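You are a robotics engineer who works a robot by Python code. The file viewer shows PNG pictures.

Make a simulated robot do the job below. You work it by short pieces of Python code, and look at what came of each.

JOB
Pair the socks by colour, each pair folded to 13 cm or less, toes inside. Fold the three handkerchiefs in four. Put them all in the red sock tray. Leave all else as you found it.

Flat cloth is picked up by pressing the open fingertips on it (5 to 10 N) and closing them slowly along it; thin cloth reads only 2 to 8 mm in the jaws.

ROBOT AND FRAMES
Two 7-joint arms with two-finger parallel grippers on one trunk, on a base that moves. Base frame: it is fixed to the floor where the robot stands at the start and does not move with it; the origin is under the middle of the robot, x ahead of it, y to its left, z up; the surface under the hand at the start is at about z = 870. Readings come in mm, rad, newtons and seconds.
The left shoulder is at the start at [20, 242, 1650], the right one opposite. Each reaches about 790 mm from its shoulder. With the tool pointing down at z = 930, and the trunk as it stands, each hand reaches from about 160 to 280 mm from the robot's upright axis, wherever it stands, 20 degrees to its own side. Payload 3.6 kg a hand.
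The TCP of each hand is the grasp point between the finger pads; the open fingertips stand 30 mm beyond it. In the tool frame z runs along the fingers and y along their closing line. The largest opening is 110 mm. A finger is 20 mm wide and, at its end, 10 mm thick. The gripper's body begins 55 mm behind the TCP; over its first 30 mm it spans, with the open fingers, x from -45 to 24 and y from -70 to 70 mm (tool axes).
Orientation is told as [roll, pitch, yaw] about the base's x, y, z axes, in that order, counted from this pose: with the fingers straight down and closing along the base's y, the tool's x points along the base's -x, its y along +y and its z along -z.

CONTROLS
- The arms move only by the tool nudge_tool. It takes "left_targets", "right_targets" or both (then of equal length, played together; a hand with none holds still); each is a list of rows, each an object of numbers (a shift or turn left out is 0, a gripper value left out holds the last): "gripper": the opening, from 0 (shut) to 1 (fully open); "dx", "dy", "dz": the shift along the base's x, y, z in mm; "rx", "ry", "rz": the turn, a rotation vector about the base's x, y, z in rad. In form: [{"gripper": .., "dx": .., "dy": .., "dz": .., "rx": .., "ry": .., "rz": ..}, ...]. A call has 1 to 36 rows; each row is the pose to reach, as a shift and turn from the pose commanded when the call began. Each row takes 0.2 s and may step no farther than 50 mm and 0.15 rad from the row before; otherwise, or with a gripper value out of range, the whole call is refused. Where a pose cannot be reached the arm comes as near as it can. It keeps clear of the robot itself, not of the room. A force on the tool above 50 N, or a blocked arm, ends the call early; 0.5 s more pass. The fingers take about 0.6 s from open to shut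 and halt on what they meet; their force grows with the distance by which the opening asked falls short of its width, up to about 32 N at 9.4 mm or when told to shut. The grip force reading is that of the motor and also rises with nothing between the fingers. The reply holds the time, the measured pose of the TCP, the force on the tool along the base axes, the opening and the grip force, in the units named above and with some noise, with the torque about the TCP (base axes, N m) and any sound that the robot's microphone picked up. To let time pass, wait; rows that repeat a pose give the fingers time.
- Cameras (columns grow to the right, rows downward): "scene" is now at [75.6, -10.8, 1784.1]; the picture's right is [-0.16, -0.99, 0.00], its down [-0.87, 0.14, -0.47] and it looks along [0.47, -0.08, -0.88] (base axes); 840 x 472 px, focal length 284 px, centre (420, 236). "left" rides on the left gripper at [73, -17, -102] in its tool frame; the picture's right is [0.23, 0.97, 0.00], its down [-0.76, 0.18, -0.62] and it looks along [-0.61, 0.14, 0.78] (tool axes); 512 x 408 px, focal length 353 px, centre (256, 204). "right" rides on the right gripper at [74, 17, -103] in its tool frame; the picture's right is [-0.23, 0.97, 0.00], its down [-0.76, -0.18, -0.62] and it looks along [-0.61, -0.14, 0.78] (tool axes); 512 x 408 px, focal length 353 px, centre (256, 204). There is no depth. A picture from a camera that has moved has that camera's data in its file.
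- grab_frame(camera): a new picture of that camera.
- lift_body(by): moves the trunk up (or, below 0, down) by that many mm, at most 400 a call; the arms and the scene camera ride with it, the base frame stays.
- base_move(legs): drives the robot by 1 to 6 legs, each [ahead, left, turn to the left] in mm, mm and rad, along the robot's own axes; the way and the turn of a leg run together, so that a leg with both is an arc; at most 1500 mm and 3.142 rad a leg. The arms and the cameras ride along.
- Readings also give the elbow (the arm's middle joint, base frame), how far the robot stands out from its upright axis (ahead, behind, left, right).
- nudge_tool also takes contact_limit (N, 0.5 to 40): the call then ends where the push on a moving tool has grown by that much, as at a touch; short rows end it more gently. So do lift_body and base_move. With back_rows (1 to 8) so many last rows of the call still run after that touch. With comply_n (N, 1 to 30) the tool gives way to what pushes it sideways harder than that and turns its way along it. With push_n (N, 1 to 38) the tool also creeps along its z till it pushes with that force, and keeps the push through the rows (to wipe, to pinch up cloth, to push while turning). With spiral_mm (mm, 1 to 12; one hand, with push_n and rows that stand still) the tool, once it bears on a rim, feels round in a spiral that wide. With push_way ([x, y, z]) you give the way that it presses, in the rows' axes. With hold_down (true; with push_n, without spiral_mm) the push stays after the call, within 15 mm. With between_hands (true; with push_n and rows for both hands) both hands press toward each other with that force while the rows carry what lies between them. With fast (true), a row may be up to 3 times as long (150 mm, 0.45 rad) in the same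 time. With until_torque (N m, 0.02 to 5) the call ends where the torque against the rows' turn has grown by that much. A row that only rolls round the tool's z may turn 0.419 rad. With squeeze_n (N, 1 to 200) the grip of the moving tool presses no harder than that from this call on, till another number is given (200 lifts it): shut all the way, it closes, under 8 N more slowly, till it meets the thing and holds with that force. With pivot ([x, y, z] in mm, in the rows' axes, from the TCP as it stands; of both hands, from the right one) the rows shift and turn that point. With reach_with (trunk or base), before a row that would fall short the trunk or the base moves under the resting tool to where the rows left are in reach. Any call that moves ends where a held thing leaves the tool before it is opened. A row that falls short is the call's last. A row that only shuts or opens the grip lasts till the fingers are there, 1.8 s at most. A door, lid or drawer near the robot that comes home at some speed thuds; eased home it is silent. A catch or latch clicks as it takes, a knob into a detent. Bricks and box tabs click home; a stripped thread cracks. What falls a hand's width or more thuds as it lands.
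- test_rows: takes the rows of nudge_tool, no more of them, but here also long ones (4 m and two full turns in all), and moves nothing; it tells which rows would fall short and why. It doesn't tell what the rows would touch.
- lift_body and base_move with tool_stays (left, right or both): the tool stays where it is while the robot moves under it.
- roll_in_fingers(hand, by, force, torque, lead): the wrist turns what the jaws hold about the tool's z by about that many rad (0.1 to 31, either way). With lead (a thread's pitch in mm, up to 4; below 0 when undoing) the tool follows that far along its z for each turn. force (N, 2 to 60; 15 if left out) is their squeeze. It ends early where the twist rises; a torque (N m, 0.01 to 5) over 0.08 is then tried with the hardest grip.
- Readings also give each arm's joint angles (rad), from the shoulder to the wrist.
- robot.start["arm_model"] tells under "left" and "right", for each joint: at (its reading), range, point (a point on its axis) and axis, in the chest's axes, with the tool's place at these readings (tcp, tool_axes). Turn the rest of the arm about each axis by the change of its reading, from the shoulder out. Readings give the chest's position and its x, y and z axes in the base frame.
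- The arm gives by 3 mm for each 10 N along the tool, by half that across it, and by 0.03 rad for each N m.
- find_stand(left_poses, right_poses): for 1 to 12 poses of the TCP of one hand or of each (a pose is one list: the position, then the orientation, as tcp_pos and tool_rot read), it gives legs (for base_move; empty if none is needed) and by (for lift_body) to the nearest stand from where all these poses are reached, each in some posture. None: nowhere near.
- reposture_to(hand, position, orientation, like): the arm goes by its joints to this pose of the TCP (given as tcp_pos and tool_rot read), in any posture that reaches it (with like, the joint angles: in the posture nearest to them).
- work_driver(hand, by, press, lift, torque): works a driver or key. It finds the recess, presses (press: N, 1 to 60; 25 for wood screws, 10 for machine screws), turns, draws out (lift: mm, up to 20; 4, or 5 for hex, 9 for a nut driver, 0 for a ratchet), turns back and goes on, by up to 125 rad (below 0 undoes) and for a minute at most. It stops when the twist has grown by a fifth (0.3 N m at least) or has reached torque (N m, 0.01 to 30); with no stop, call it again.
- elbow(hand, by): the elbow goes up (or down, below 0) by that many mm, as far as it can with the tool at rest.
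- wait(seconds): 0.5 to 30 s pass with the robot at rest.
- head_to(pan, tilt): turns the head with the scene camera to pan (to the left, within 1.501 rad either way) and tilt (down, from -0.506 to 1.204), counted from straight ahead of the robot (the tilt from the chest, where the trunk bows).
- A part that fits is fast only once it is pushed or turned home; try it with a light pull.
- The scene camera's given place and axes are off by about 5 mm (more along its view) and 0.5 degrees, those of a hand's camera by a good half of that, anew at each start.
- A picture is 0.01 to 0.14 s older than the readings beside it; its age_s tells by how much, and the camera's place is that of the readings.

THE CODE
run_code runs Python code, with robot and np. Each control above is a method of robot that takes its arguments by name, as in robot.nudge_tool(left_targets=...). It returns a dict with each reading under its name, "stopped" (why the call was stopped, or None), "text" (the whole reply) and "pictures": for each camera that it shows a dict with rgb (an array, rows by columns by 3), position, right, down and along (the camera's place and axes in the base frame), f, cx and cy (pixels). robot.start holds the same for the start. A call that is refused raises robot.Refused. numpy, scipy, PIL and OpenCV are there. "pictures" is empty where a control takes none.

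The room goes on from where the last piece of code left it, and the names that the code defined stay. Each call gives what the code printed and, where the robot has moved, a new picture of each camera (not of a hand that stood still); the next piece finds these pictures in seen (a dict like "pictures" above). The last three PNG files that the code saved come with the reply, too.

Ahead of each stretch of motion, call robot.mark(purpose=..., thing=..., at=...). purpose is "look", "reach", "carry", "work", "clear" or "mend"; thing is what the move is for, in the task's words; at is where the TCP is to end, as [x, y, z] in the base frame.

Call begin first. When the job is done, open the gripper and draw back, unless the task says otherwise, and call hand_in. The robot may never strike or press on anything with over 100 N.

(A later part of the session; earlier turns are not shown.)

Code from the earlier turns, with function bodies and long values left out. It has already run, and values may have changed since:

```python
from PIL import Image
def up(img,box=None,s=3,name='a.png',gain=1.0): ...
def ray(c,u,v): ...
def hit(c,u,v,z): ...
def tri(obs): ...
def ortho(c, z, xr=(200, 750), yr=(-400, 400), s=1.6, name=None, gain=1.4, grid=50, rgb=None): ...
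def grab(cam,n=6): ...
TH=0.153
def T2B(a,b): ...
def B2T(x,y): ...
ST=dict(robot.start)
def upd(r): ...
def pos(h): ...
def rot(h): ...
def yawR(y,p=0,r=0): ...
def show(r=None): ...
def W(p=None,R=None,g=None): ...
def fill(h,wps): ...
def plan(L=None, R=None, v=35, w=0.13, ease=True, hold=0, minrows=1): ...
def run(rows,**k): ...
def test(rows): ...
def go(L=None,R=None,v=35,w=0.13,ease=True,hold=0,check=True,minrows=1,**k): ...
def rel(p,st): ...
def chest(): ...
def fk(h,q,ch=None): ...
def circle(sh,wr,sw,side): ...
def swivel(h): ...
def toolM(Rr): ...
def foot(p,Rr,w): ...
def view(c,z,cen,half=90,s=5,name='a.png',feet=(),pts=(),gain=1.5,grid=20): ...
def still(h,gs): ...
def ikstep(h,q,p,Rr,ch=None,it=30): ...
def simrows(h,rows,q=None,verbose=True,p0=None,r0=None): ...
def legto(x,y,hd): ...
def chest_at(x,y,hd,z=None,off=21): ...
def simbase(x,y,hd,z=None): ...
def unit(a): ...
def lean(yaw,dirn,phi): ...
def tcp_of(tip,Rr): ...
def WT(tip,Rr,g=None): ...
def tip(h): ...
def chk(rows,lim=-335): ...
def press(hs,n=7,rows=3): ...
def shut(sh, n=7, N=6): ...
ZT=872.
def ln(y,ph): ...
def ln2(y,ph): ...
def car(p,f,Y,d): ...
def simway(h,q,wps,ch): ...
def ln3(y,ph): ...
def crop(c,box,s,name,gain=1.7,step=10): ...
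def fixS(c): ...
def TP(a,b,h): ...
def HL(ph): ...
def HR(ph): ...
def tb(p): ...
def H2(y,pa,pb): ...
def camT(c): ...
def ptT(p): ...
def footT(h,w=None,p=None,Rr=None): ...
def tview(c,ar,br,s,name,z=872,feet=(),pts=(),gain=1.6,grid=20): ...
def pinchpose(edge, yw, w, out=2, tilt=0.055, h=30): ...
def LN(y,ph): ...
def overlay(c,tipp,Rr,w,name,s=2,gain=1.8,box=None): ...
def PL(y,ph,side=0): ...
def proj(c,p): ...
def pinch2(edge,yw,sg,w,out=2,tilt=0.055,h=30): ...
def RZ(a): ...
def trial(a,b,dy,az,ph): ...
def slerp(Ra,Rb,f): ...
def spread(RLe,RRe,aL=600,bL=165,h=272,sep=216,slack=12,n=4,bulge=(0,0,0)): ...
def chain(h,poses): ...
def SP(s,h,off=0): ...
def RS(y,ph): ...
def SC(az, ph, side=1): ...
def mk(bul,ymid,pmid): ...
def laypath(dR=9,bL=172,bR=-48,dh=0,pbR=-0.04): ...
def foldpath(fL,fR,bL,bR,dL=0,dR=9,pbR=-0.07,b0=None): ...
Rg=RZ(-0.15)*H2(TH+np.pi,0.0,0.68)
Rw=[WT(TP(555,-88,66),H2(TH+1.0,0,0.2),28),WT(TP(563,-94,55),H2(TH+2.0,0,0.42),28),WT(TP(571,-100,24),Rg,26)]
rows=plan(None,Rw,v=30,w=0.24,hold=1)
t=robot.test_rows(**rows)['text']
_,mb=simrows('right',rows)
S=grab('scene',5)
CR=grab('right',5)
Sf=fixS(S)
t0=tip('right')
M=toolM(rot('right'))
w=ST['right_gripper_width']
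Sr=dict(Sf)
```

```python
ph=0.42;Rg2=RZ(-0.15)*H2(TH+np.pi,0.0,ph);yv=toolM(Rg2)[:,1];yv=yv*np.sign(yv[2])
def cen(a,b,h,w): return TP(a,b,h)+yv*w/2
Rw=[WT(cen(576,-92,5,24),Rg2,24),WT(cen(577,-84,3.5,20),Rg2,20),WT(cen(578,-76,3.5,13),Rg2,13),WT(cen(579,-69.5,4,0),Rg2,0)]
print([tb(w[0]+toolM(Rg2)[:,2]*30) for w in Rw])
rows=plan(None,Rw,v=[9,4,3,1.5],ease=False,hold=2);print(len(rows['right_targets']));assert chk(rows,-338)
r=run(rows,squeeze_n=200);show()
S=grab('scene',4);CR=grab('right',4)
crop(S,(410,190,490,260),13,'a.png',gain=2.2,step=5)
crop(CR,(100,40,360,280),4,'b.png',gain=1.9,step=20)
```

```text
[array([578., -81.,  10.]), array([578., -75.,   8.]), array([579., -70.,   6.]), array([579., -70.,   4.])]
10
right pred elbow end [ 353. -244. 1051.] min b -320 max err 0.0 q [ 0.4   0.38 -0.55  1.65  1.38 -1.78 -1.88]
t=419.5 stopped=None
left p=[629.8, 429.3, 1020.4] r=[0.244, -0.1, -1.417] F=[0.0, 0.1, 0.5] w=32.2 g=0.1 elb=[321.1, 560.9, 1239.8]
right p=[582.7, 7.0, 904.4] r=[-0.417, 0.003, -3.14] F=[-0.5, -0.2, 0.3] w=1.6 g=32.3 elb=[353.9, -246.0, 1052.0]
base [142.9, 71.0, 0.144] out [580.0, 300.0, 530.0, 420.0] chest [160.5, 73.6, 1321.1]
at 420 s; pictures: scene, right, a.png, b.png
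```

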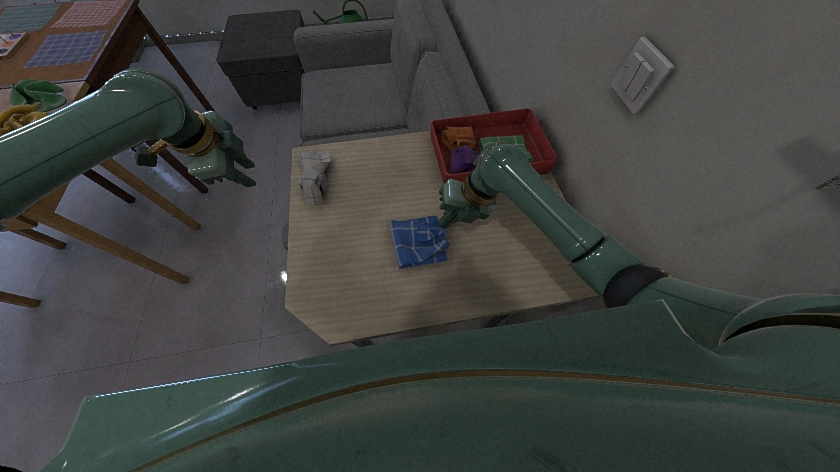

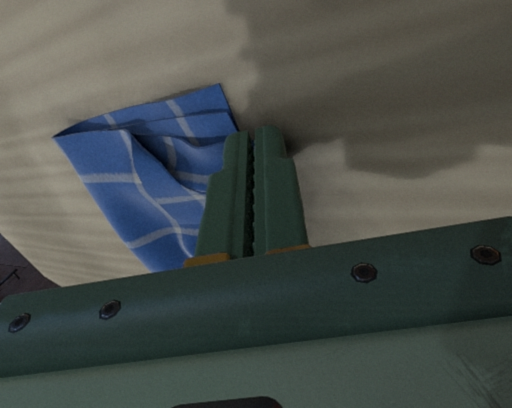

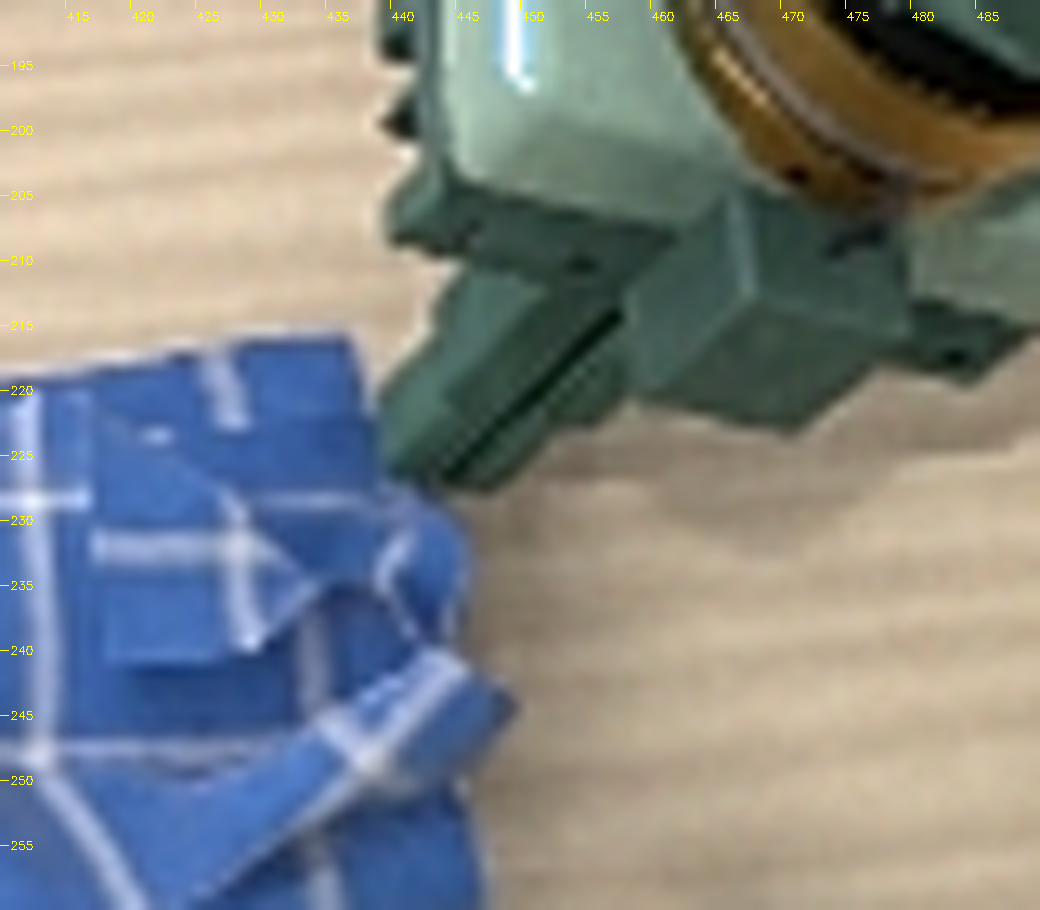

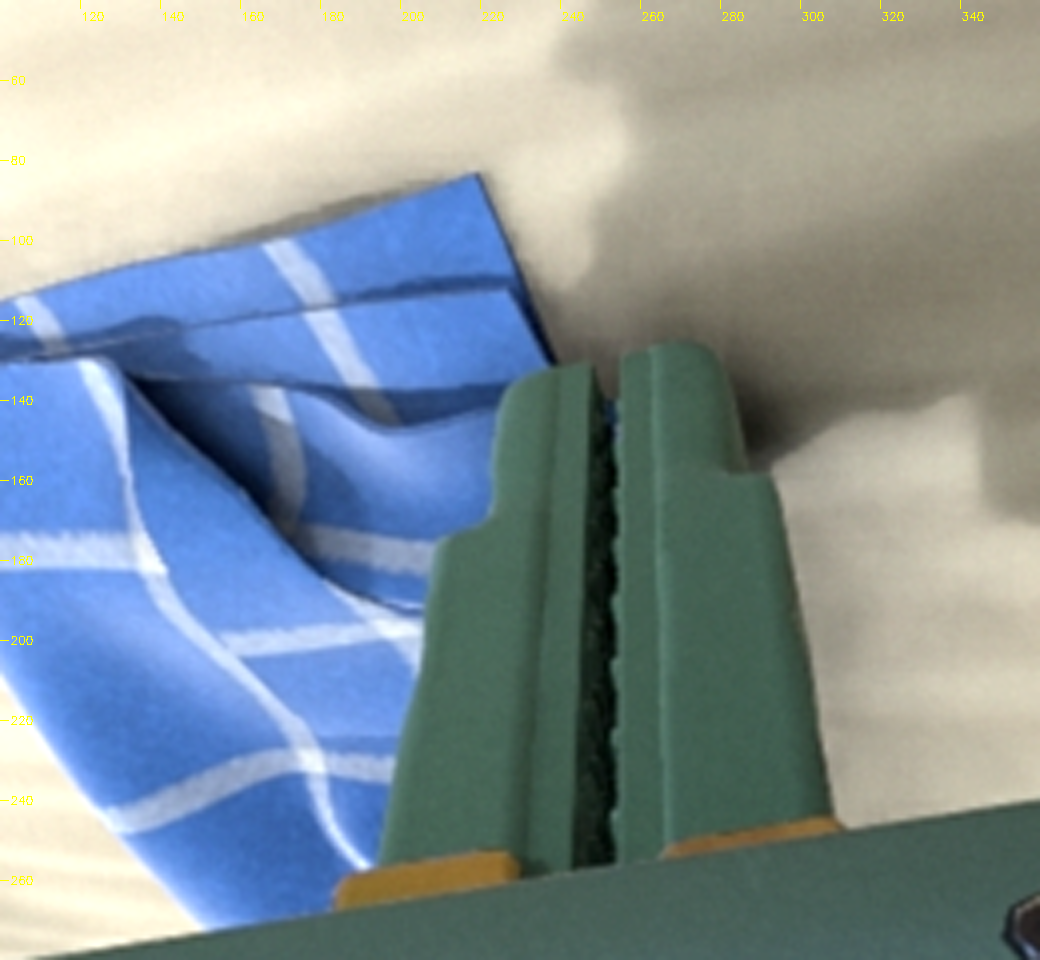

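```python
t0=tip('right')
Rw=[WT(t0+[0,0,14],Rg2,0),WT(TP(585,-50,70),H2(2.9,0.02,0.3)),WT(TP(605,-10,190),H2(2.4,0.06,0.15)),WT(TP(632,20,335),H2(1.9,0.1,0.05))]
Lw=[WT(TP(692,322,122),rot('left')),WT(TP(665,300,130),slerp(rot('left'),PL(-0.3,1.1),.2)),WT(TP(605,235,140),slerp(rot('left'),PL(-0.3,1.1),.6)),WT(TP(560,150,140),PL(-0.3,1.1),30)]
chain('right',Rw);chain('left',Lw)
rows=plan(Lw,Rw,v=[7,18,28,28],hold=2);print(len(rows['right_targets']));print(chk(rows,-338))
```

```text
right [577. -82.  46.] [ 0.42  0.4  -0.56  1.69  1.42 -1.82 -1.83] 0.0 elb [ 316. -301.  183.]
right [584. -59.  99.] [ 0.59  0.36 -0.67  1.73  1.56 -2.1  -1.25] 0.0 elb [ 361. -287.  204.]
right [603. -14. 220.] [ 1.03  0.31 -0.93  1.74  1.94 -2.38 -0.24] 0.0 elb [ 450. -268.  293.]
right [629.  19. 365.] [ 1.58  0.22 -1.16  1.5   2.32 -2.41  0.39] 0.0 elb [ 499. -235.  446.]
left [685. 325. 151.] [ 1.24  0.86 -1.37  1.57  1.65 -1.46 -0.42] 0.0 elb [402. 507. 369.]
left [655. 307. 157.] [ 1.15  0.99 -1.32  1.79  1.55 -1.25 -0.2 ] 0.0 elb [369. 534. 365.]
left [588. 247. 161.] [ 0.85  1.11 -1.22  2.19  0.9  -0.92  0.55] 0.0 elb [314. 557. 341.]
left [536. 162. 154.] [ 0.34  0.83 -1.05  2.34  0.07 -1.11  1.33] 0.0 elb [270. 502. 232.]
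19
right pred elbow end [ 529. -157. 1318.] min b -300 max err 0.0 q [ 1.58  0.22 -1.16  1.5   2.32 -2.41  0.39]
True
at 420 s; pictures: scene
```

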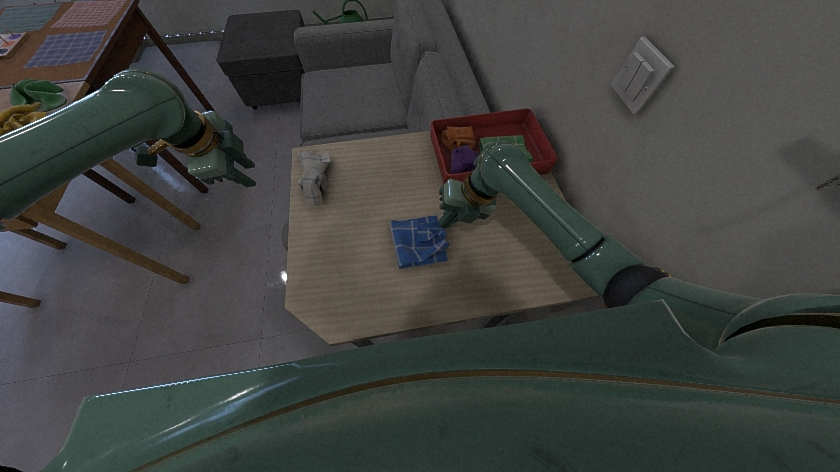

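```python
Rw=[WT(t0+[0,0,14],Rg2,0),WT(TP(585,-50,70),H2(3.05,0.02,0.3)),WT(TP(605,-10,190),H2(2.85,0.06,0.15)),WT(TP(636,30,335),H2(2.65,0.1,0.05))]
RLw=PL(-0.55,1.15)
Lw=[WT(TP(692,322,122),rot('left')),WT(TP(668,302,130),slerp(rot('left'),RLw,.2)),WT(TP(612,240,140),slerp(rot('left'),RLw,.6)),WT(TP(560,165,145),RLw,30)]
rows=plan(Lw,Rw,v=[7,18,28,28],hold=2);assert chk(rows,-338)
robot.mark(purpose='mend',thing='blue handkerchief: hang it from its corner',at=[float(x) for x in Rw[-1][0]])
r=run(rows);show()
for i in range(8): robot.grab_frame(camera='left')
S=grab('scene',3);CL=grab('left',3);CR=grab('right',3)
crop(S,(300,60,480,270),4,'a.png',gain=1.8,step=20)
up(CL['rgb'],None,2,'b.png',1.5);up(CR['rgb'],None,2,'c.png',1.5)
```

```text
right pred elbow end [ 528. -141. 1309.] min b -300 max err 0.0 q [ 1.55  0.16 -1.11  1.45  2.32 -2.48 -0.32]
t=423.7 stopped=None
left p=[505.2, 262.6, 1029.2] r=[-0.008, -1.15, -0.539] F=[-0.3, 0.2, 0.5] w=29.2 g=0.0 elb=[159.2, 563.1, 1129.0]
right p=[622.0, 125.0, 1236.8] r=[-0.105, 0.051, 2.644] F=[-0.6, -0.4, -0.3] w=1.6 g=32.1 elb=[528.1, -146.2, 1317.1]
base [142.9, 71.0, 0.144] out [540.0, 300.0, 560.0, 340.0] chest [160.2, 73.9, 1322.0]
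at 426 s; pictures: scene, right, left, a.png, b.png, c.png
```

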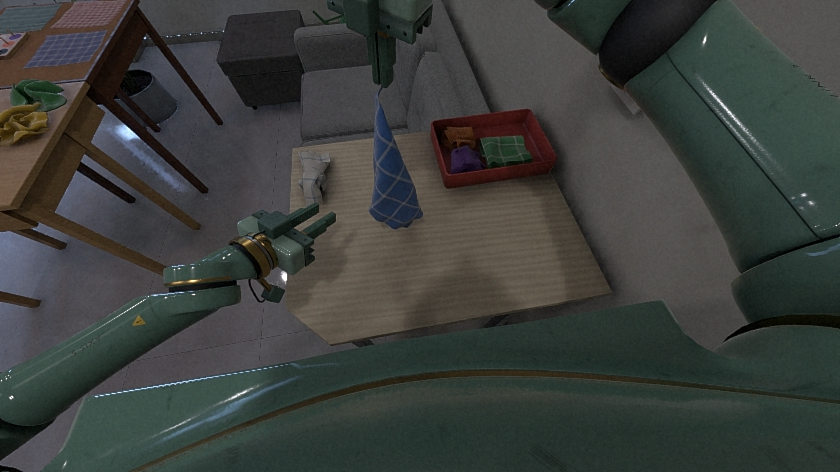

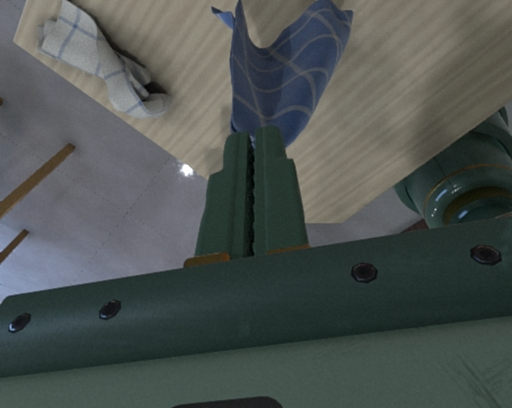

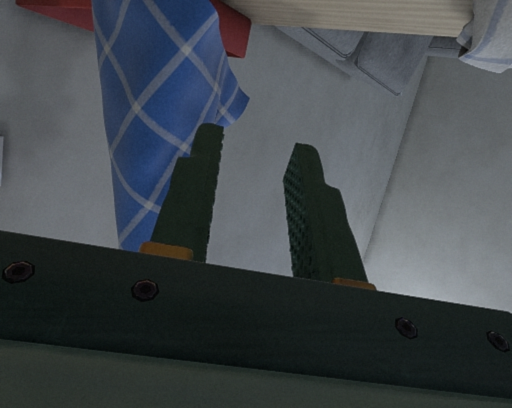

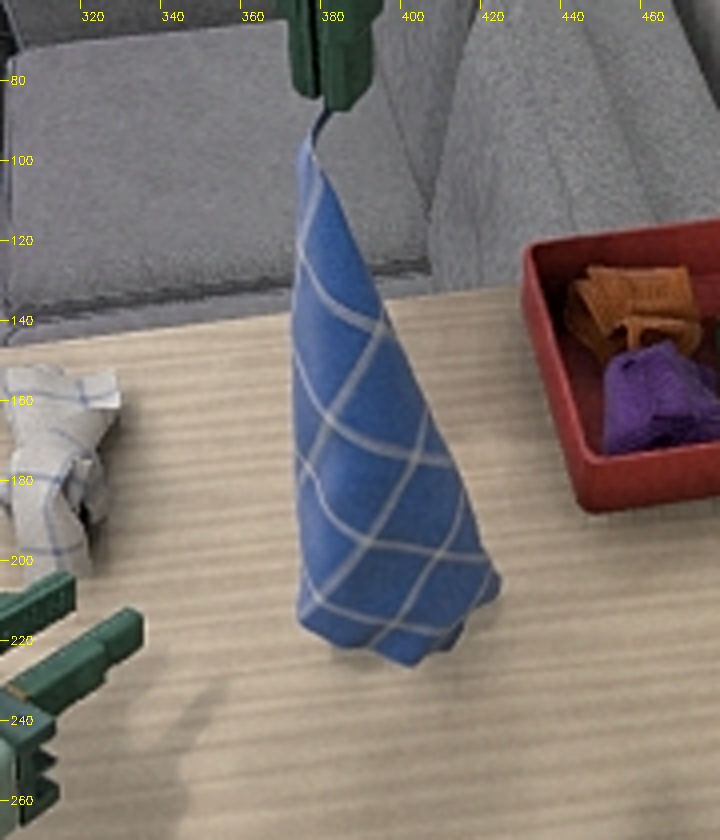

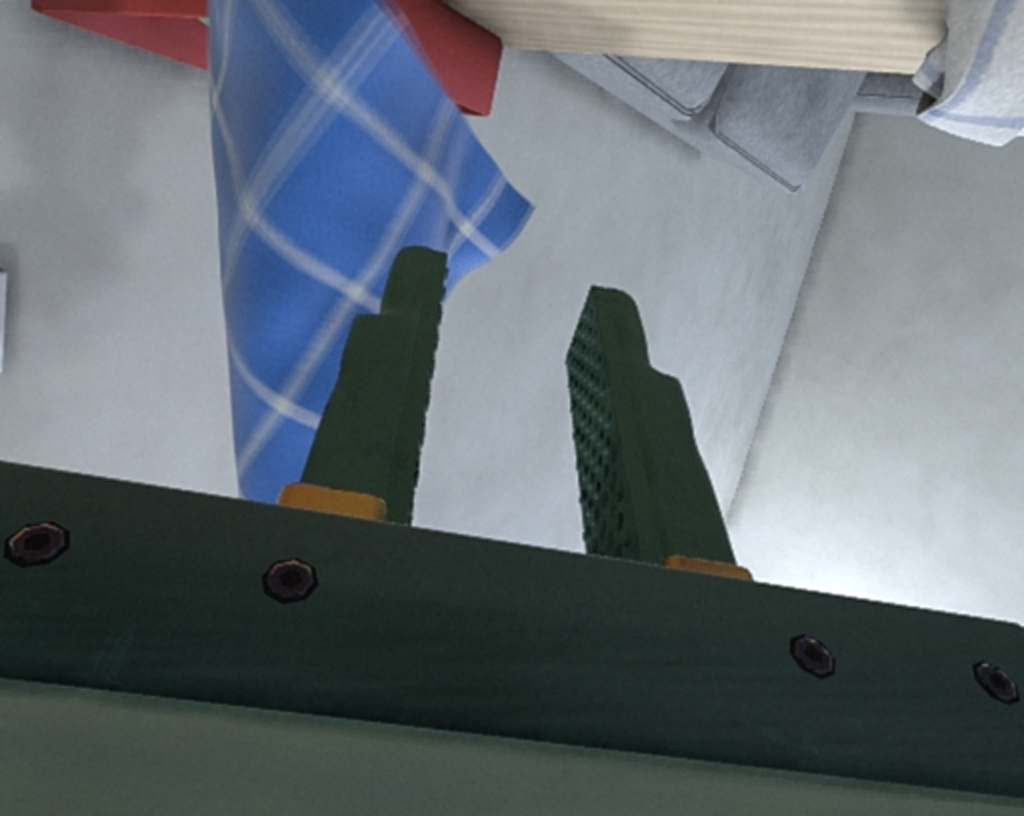

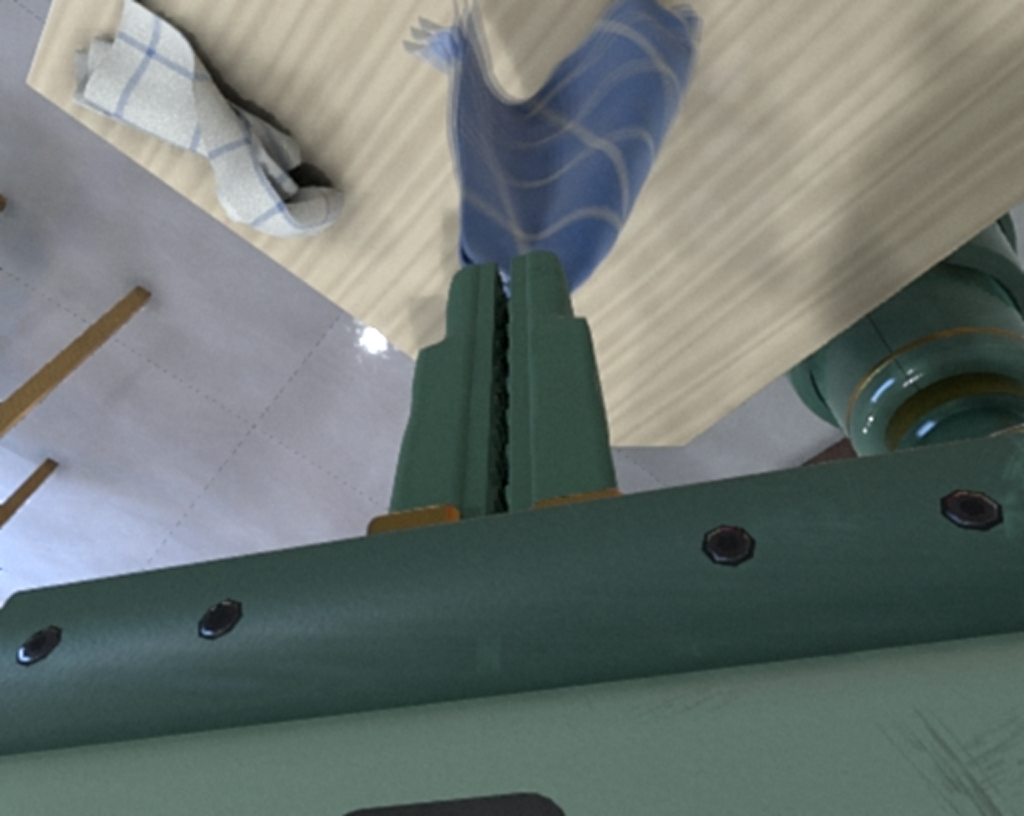

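```python
fs=[]
for i in range(8):
    c=robot.grab_frame(camera='left')['pictures']['left'];fs.append(c['rgb'][:200,80:340])
Image.fromarray(np.vstack([np.hstack(fs[:4]),np.hstack(fs[4:])])).save('c.png')
S=grab('scene',3);CL=grab('left',2);CR=grab('right',2)
crop(CL,(80,0,320,260),4,'a.png',gain=1.6,step=20)
crop(CR,(190,0,370,180),5,'b.png',gain=1.6,step=10)
```

```text
at 428 s; pictures: c.png, a.png, b.png
```

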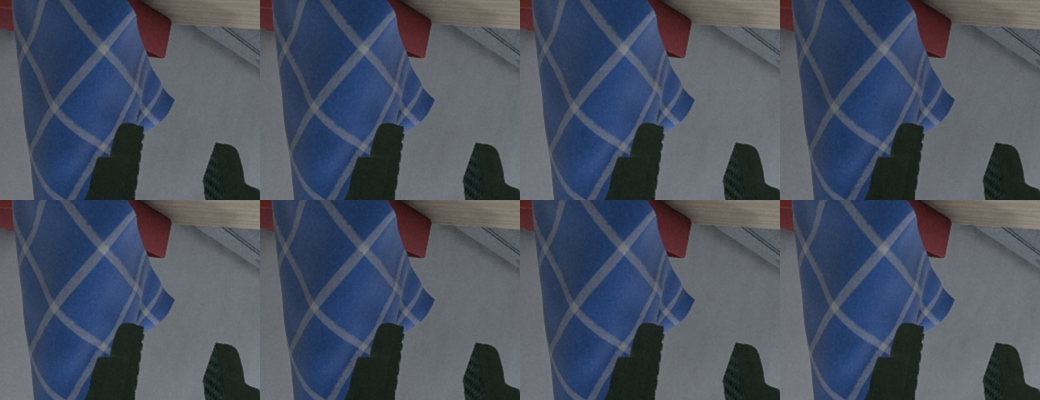

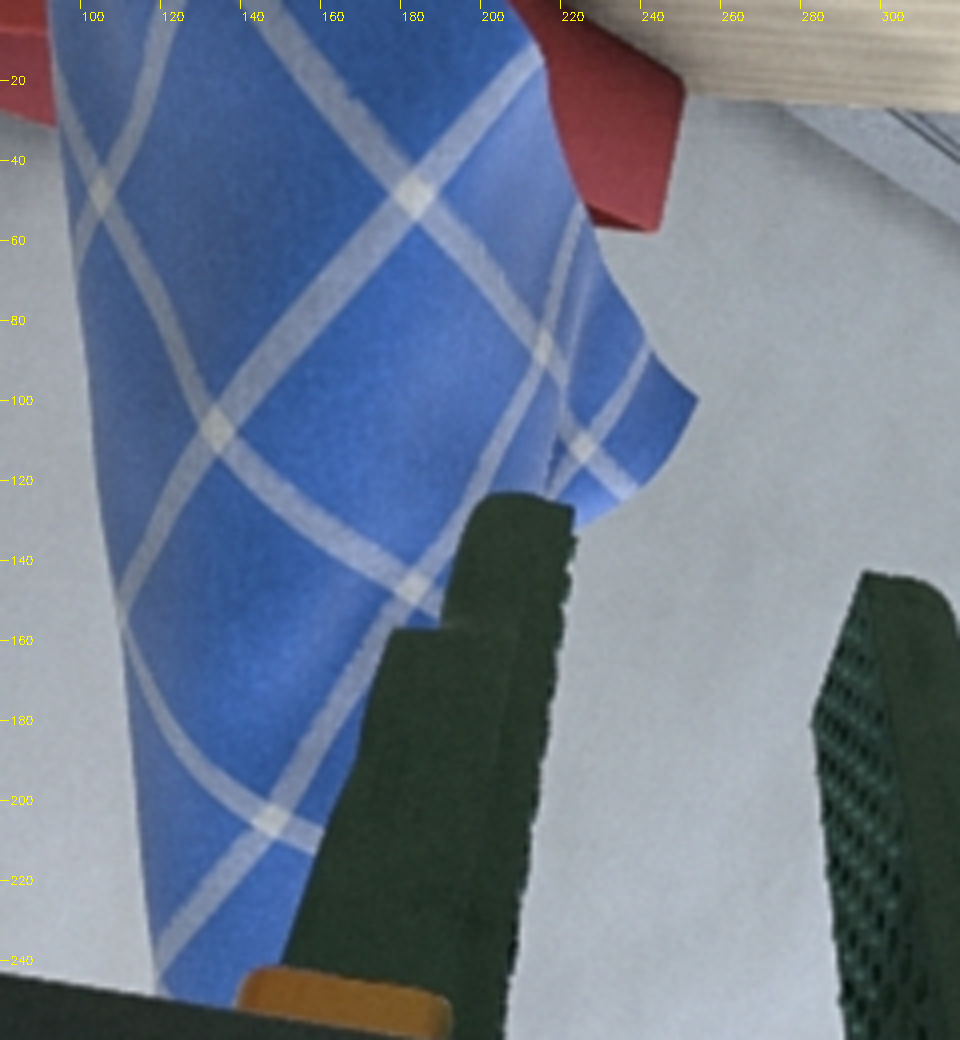

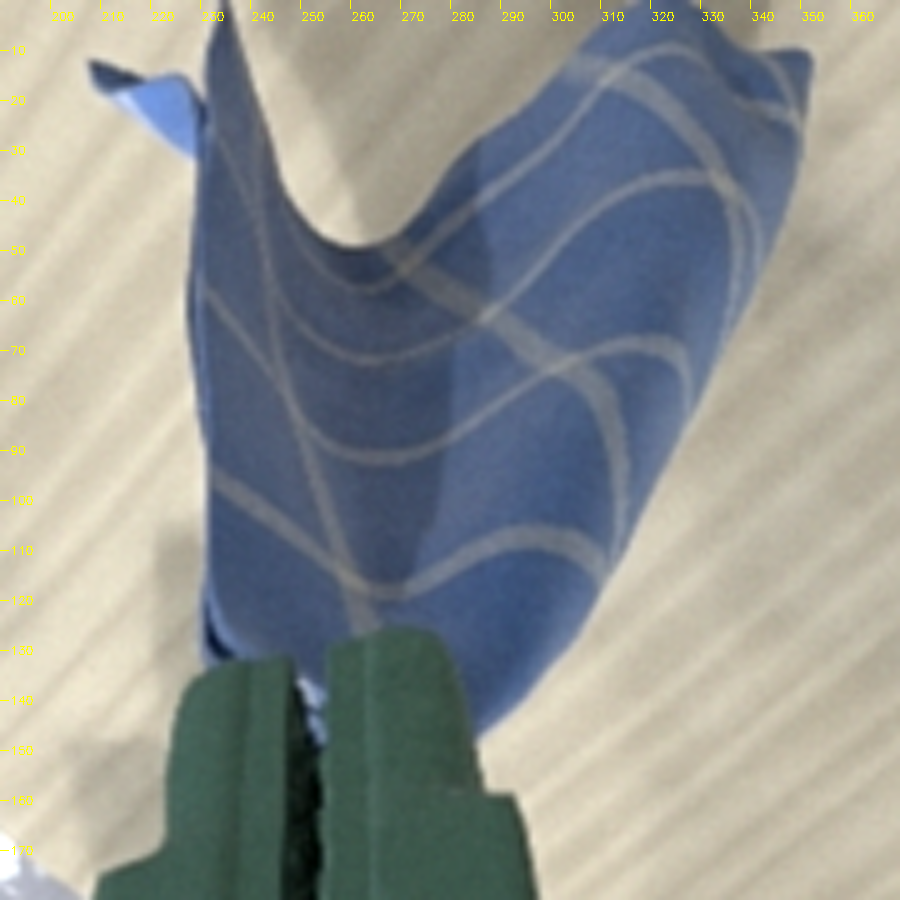

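```python
cc,e=tri([(CL,254,99.5),(CR,207.5,12)]);print(tb(cc),e)
for l,r_ in [((243,87),(225,15)),((238,123),(216,19)),((224,131),(229,32))]:
    p,e=tri([(CL,*l),(CR,*r_)]);print(tb(p),e)
Sf=fixS(S);print(proj(Sf,cc))
for l,s in [((134,107),(392,195.5)),((184,49),(377,212)),((183,147),(375,177))]:
    p,e=tri([(CL,*l),(Sf,*s)]);print(tb(p),e)
crop(S,(360,70,440,235),6,'a.png',gain=1.8,step=10)
```

```text
[701.  60. 117.] [np.float64(1.1), np.float64(1.1)]
[688.  54. 109.] [np.float64(0.4), np.float64(0.4)]
[691.  54. 140.] [np.float64(0.2), np.float64(0.2)]
[676.  52. 149.] [np.float64(0.3), np.float64(0.3)]
[376.60845195 158.57228696]
[585.  42. 140.] [np.float64(4.9), np.float64(4.9)]
[582.  79.  99.] [np.float64(8.0), np.float64(8.0)]
[613.  67. 161.] [np.float64(1.8), np.float64(1.8)]
at 428 s; pictures: a.png
```

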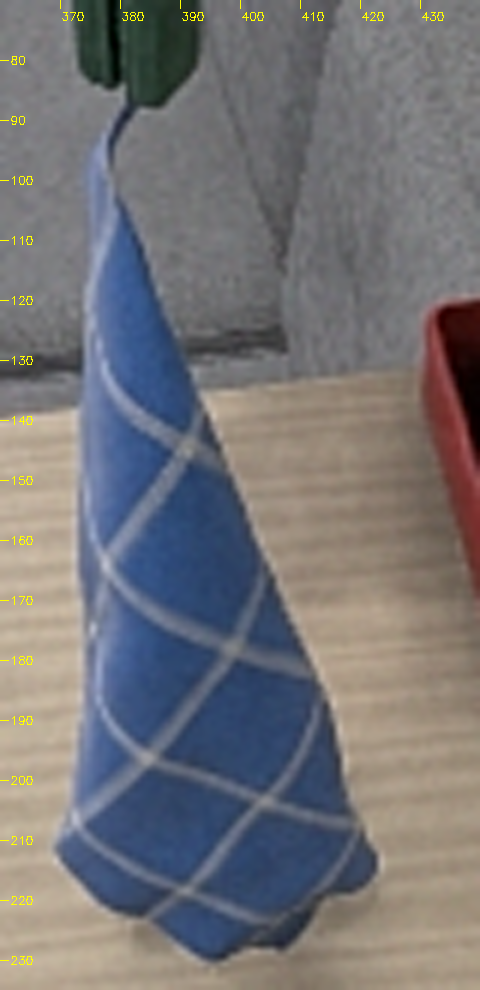

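```python
Rw=[WT(TP(636,30,337),H2(2.65+0.62,0.1,0.05)),WT(TP(636,30,326),H2(2.65+1.25,0.1,0.05))]
RLw=PL(-1.25,1.2)
Lw=[WT(TP(590,172,138),slerp(rot('left'),RLw,.5)),WT(TP(620,160,130),RLw,30)]
chain('right',Rw);chain('left',Lw)
rows=plan(Lw,Rw,v=25,w=0.11,hold=2);assert chk(rows,-338)
robot.mark(purpose='mend',thing='blue handkerchief second corner',at=[float(x) for x in Lw[-1][0]])
r=run(rows);show()
for i in range(14): robot.grab_frame(camera='left')
S=grab('scene',3);CL=grab('left',3);CR=grab('right',3)
crop(S,(290,60,450,250),5,'a.png',gain=1.8,step=10)
up(CL['rgb'],None,2,'b.png',1.5);up(CR['rgb'],None,2,'c.png',1.5)
```

```text
right [633.  29. 367.] [ 1.5   0.14 -1.04  1.45  2.35 -2.6  -0.86] 0.0 elb [ 500. -213.  426.]
right [633.  29. 356.] [ 1.41  0.1  -0.93  1.46  2.42 -2.83 -1.33] 0.0 elb [ 497. -201.  398.]
left [576. 196. 150.] [ 1.1   1.09 -1.73  1.97  0.64  0.07  0.39] 0.0 elb [337. 552. 360.]
left [615. 188. 141.] [ 1.55  0.79 -2.28  1.56  0.26  0.72  0.55] 0.0 elb [425. 494. 411.]
right pred elbow end [ 522. -123. 1270.] min b -223 max err 0.0 q [ 1.4   0.1  -0.93  1.46  2.42 -2.83 -1.33]
t=431.0 stopped=None
left p=[579.6, 279.2, 1013.5] r=[-0.002, -1.194, -1.25] F=[-0.4, -0.1, 0.5] w=29.2 g=0.0 elb=[345.0, 553.0, 1285.0]
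right p=[620.7, 124.3, 1227.0] r=[0.014, 0.112, -2.384] F=[-0.7, -0.3, -0.5] w=1.6 g=32.0 elb=[527.9, -145.1, 1305.1]
base [142.9, 71.0, 0.144] out [570.0, 300.0, 520.0, 340.0] chest [160.3, 73.8, 1322.2]
at 431 s; pictures: scene, right, left, a.png, b.png, c.png
```

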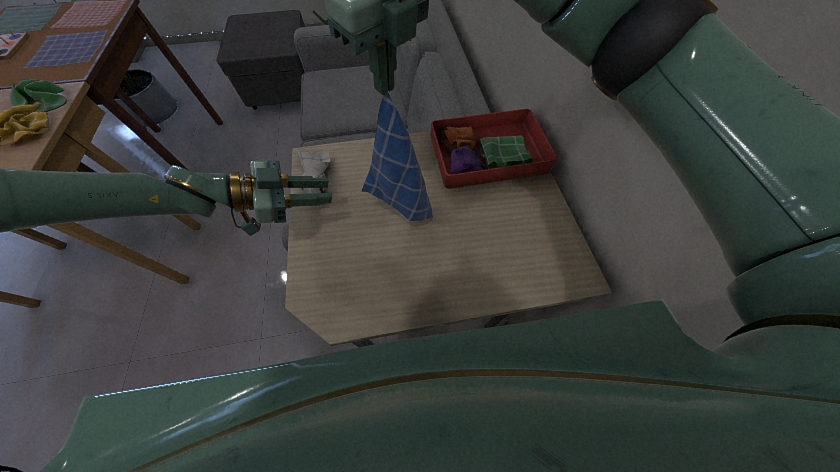

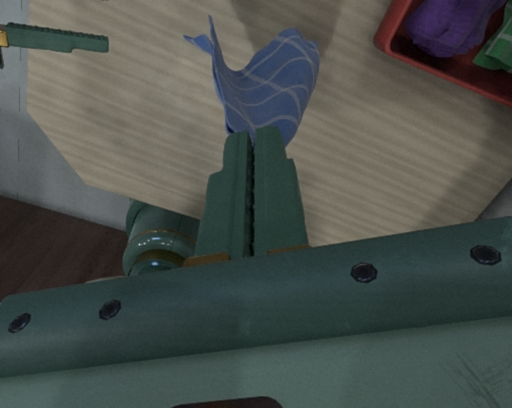

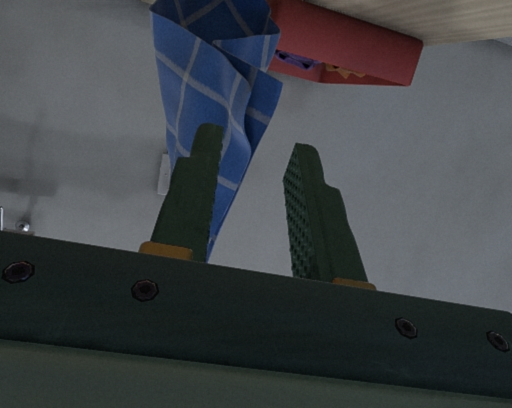

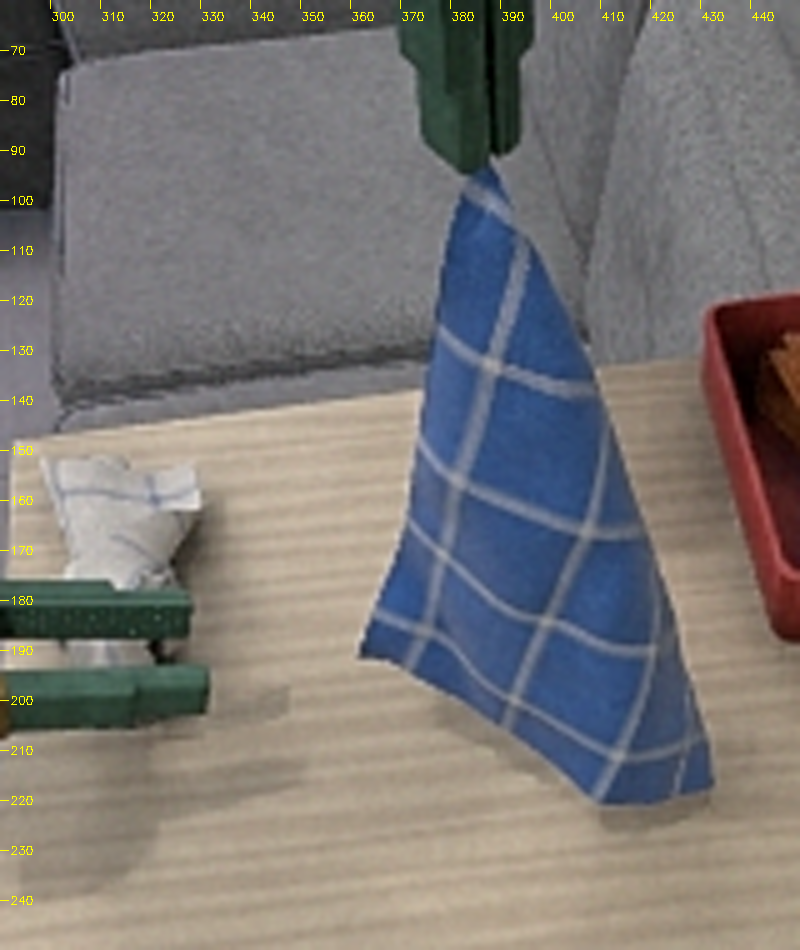

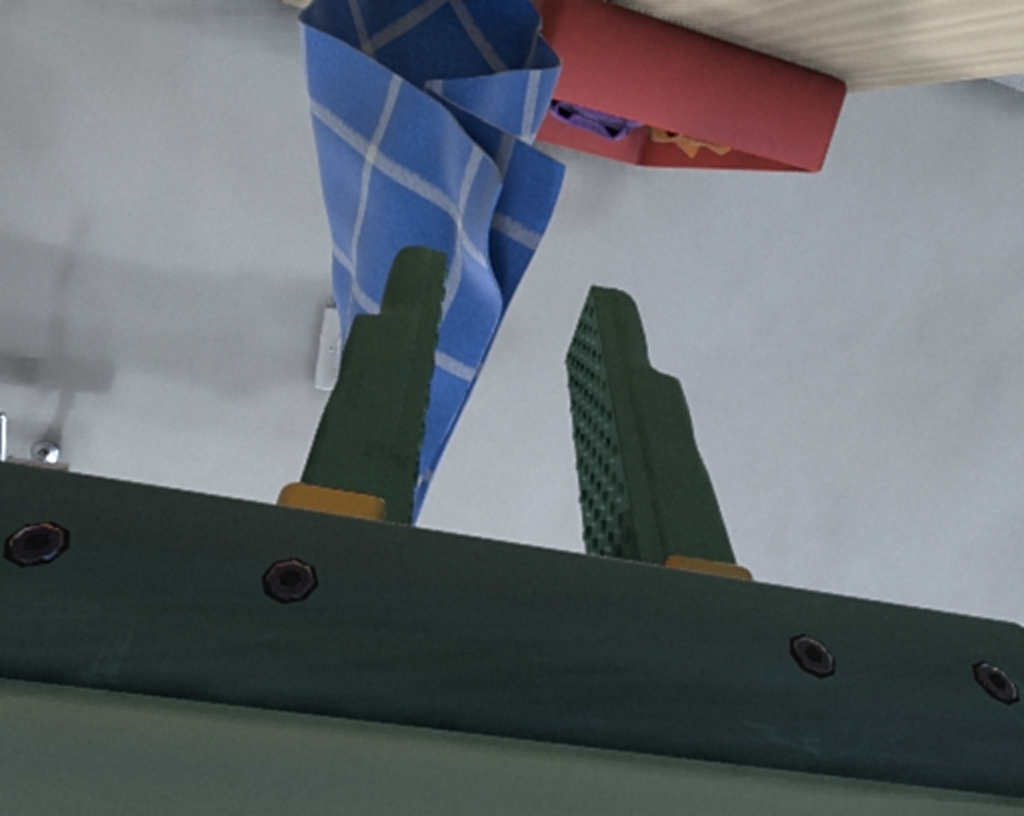

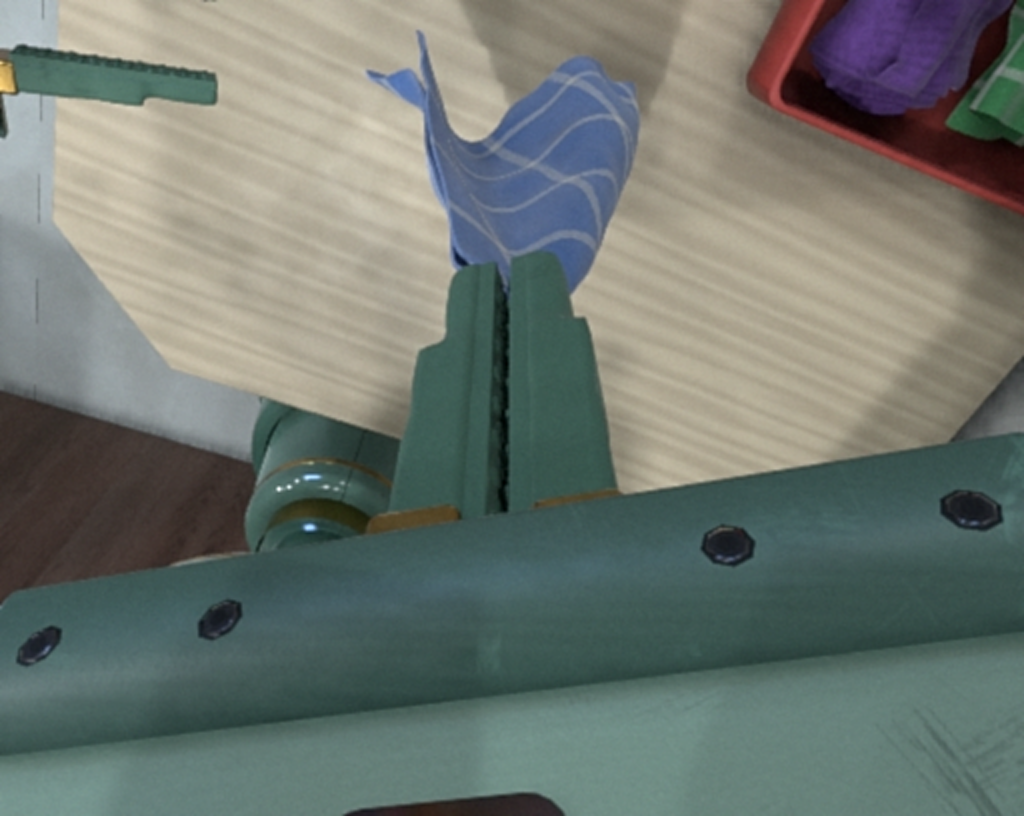

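```python
S=grab('scene',4);CL=grab('left',3);CR=grab('right',3)
Sf=fixS(S);t0=tip('left');M=toolM(rot('left'));w=ST['left_gripper_width']
crop(CL,(180,20,300,200),5,'a.png',gain=1.9,step=10)
crop(S,(315,160,405,225),11,'b.png',gain=1.8,step=5)
for sg in (-1,1): print('scene tip pred',[proj(Sf,t0+M[:,0]*x+M[:,1]*sg*(w/2+5)).round(1) for x in (-10,10)])
for n,s,l in [('corner',(361.7,191.5),(250.5,90)),('24/24',(375.3,186),(229,108)),('edge24',(364.5,183),(244.5,130)),('bot24',(372,194.5),(238,74))]:
    p,e=tri([(Sf,*s),(CL,*l)]);print(n,tb(p),e,((p-t0)@M).round(1),proj(CR,p).round())
```

```text
scene tip pred [array([331.9, 194.5]), array([330.8, 201.1])]
scene tip pred [array([328.2, 179.4]), array([327.2, 186.2])]
corner [626. 100. 106.] [np.float64(0.1), np.float64(0.1)] [ 0.9 -4.1 64.9] [185.  38.]
24/24 [622.  70. 120.] [np.float64(1.2), np.float64(1.2)] [-23.1 -12.5  87.2] [213.  57.]
edge24 [629.  90. 129.] [np.float64(0.8), np.float64(0.8)] [-24.2  -2.7  65.9] [192.  42.]
bot24 [621.  80.  98.] [np.float64(0.2), np.float64(0.2)] [  1.5 -12.3  85.4] [205.  50.]
at 431 s; pictures: a.png, b.png
```

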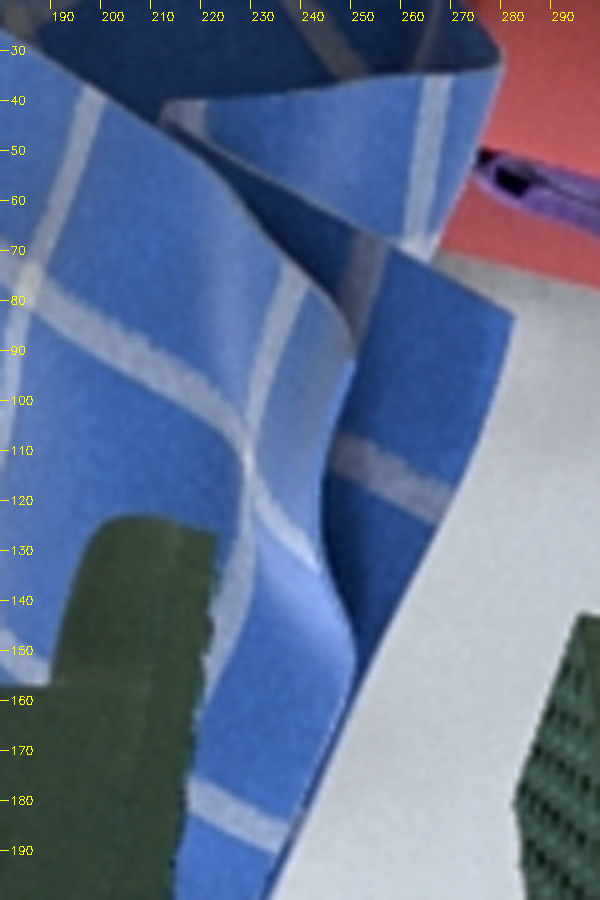

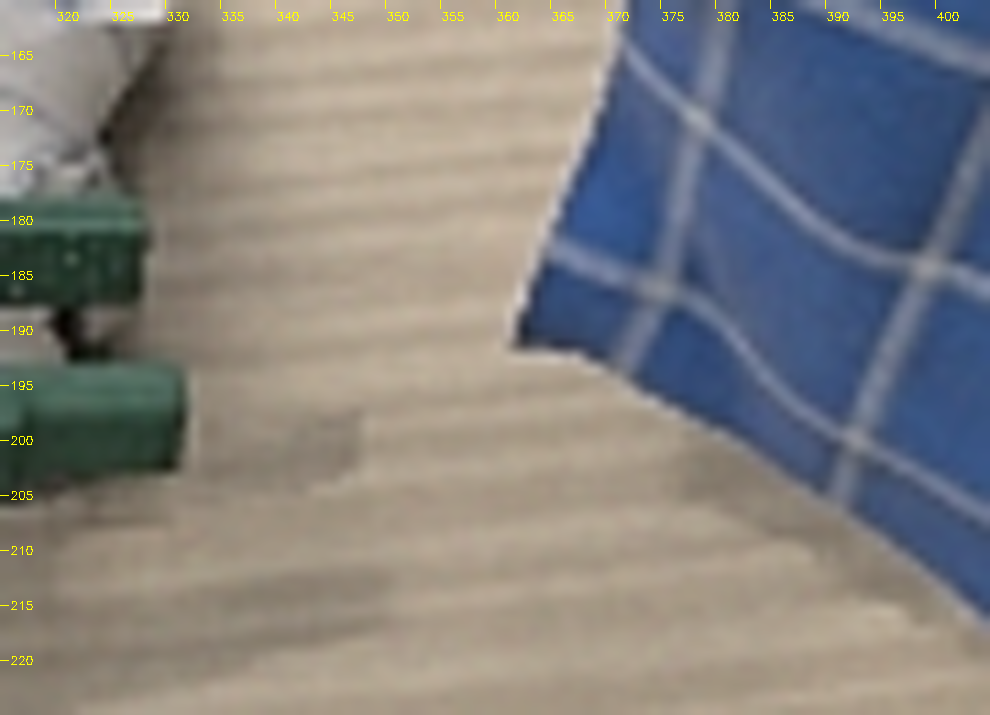

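```python
cc,e=tri([(Sf,361.7,191.5),(CL,250.5,90)])
Rl=PL(-1.45,1.2);Mn=toolM(Rl);zz=Mn[:,2]
tg=cc+zz*20-Mn[:,0]*7-Mn[:,1]*1.5
Lw=[WT(tg-zz*38,Rl,27),WT(tg-zz*16,Rl,24),WT(tg-zz*1,Rl,21),WT(tg,Rl,14),WT(tg,Rl,0)]
rows=plan(Lw,None,v=[20,13,9,1,.5],ease=False,hold=1);assert chk(rows)
robot.mark(purpose='mend',thing='blue handkerchief second corner',at=[float(x) for x in Lw[-1][0]])
r=run(rows,squeeze_n=200);show();print(ST['left_joint angles'],ST['right_joint angles'])
S=grab('scene',4);CL=grab('left',3);CR=grab('right',3)
crop(S,(330,70,440,230),6,'a.png',gain=1.8,step=10)
crop(CL,(150,20,350,260),4,'b.png',gain=1.7,step=10)
crop(CR,(150,0,350,200),4,'c.png',gain=1.6,step=10)
```

```text
t=433.5 stopped=None
left p=[601.2, 200.6, 987.0] r=[0.007, -1.208, -1.456] F=[-0.6, -0.1, 0.6] w=0.0 g=25.3 elb=[394.9, 488.8, 1249.0]
right p=[621.0, 124.1, 1227.0] r=[0.014, 0.112, -2.386] F=[-0.9, -0.4, -0.5] w=1.6 g=32.5 elb=[527.9, -145.1, 1305.1]
base [142.9, 71.0, 0.144] out [570.0, 300.0, 460.0, 340.0] chest [160.4, 73.7, 1322.1]
[1.426, 0.518, -2.192, 1.297, 0.07, 0.864, 0.635] [1.534, 0.176, -1.131, 1.47, 2.285, -2.44, -1.595]
at 435 s; pictures: scene, left, a.png, b.png, c.png
```

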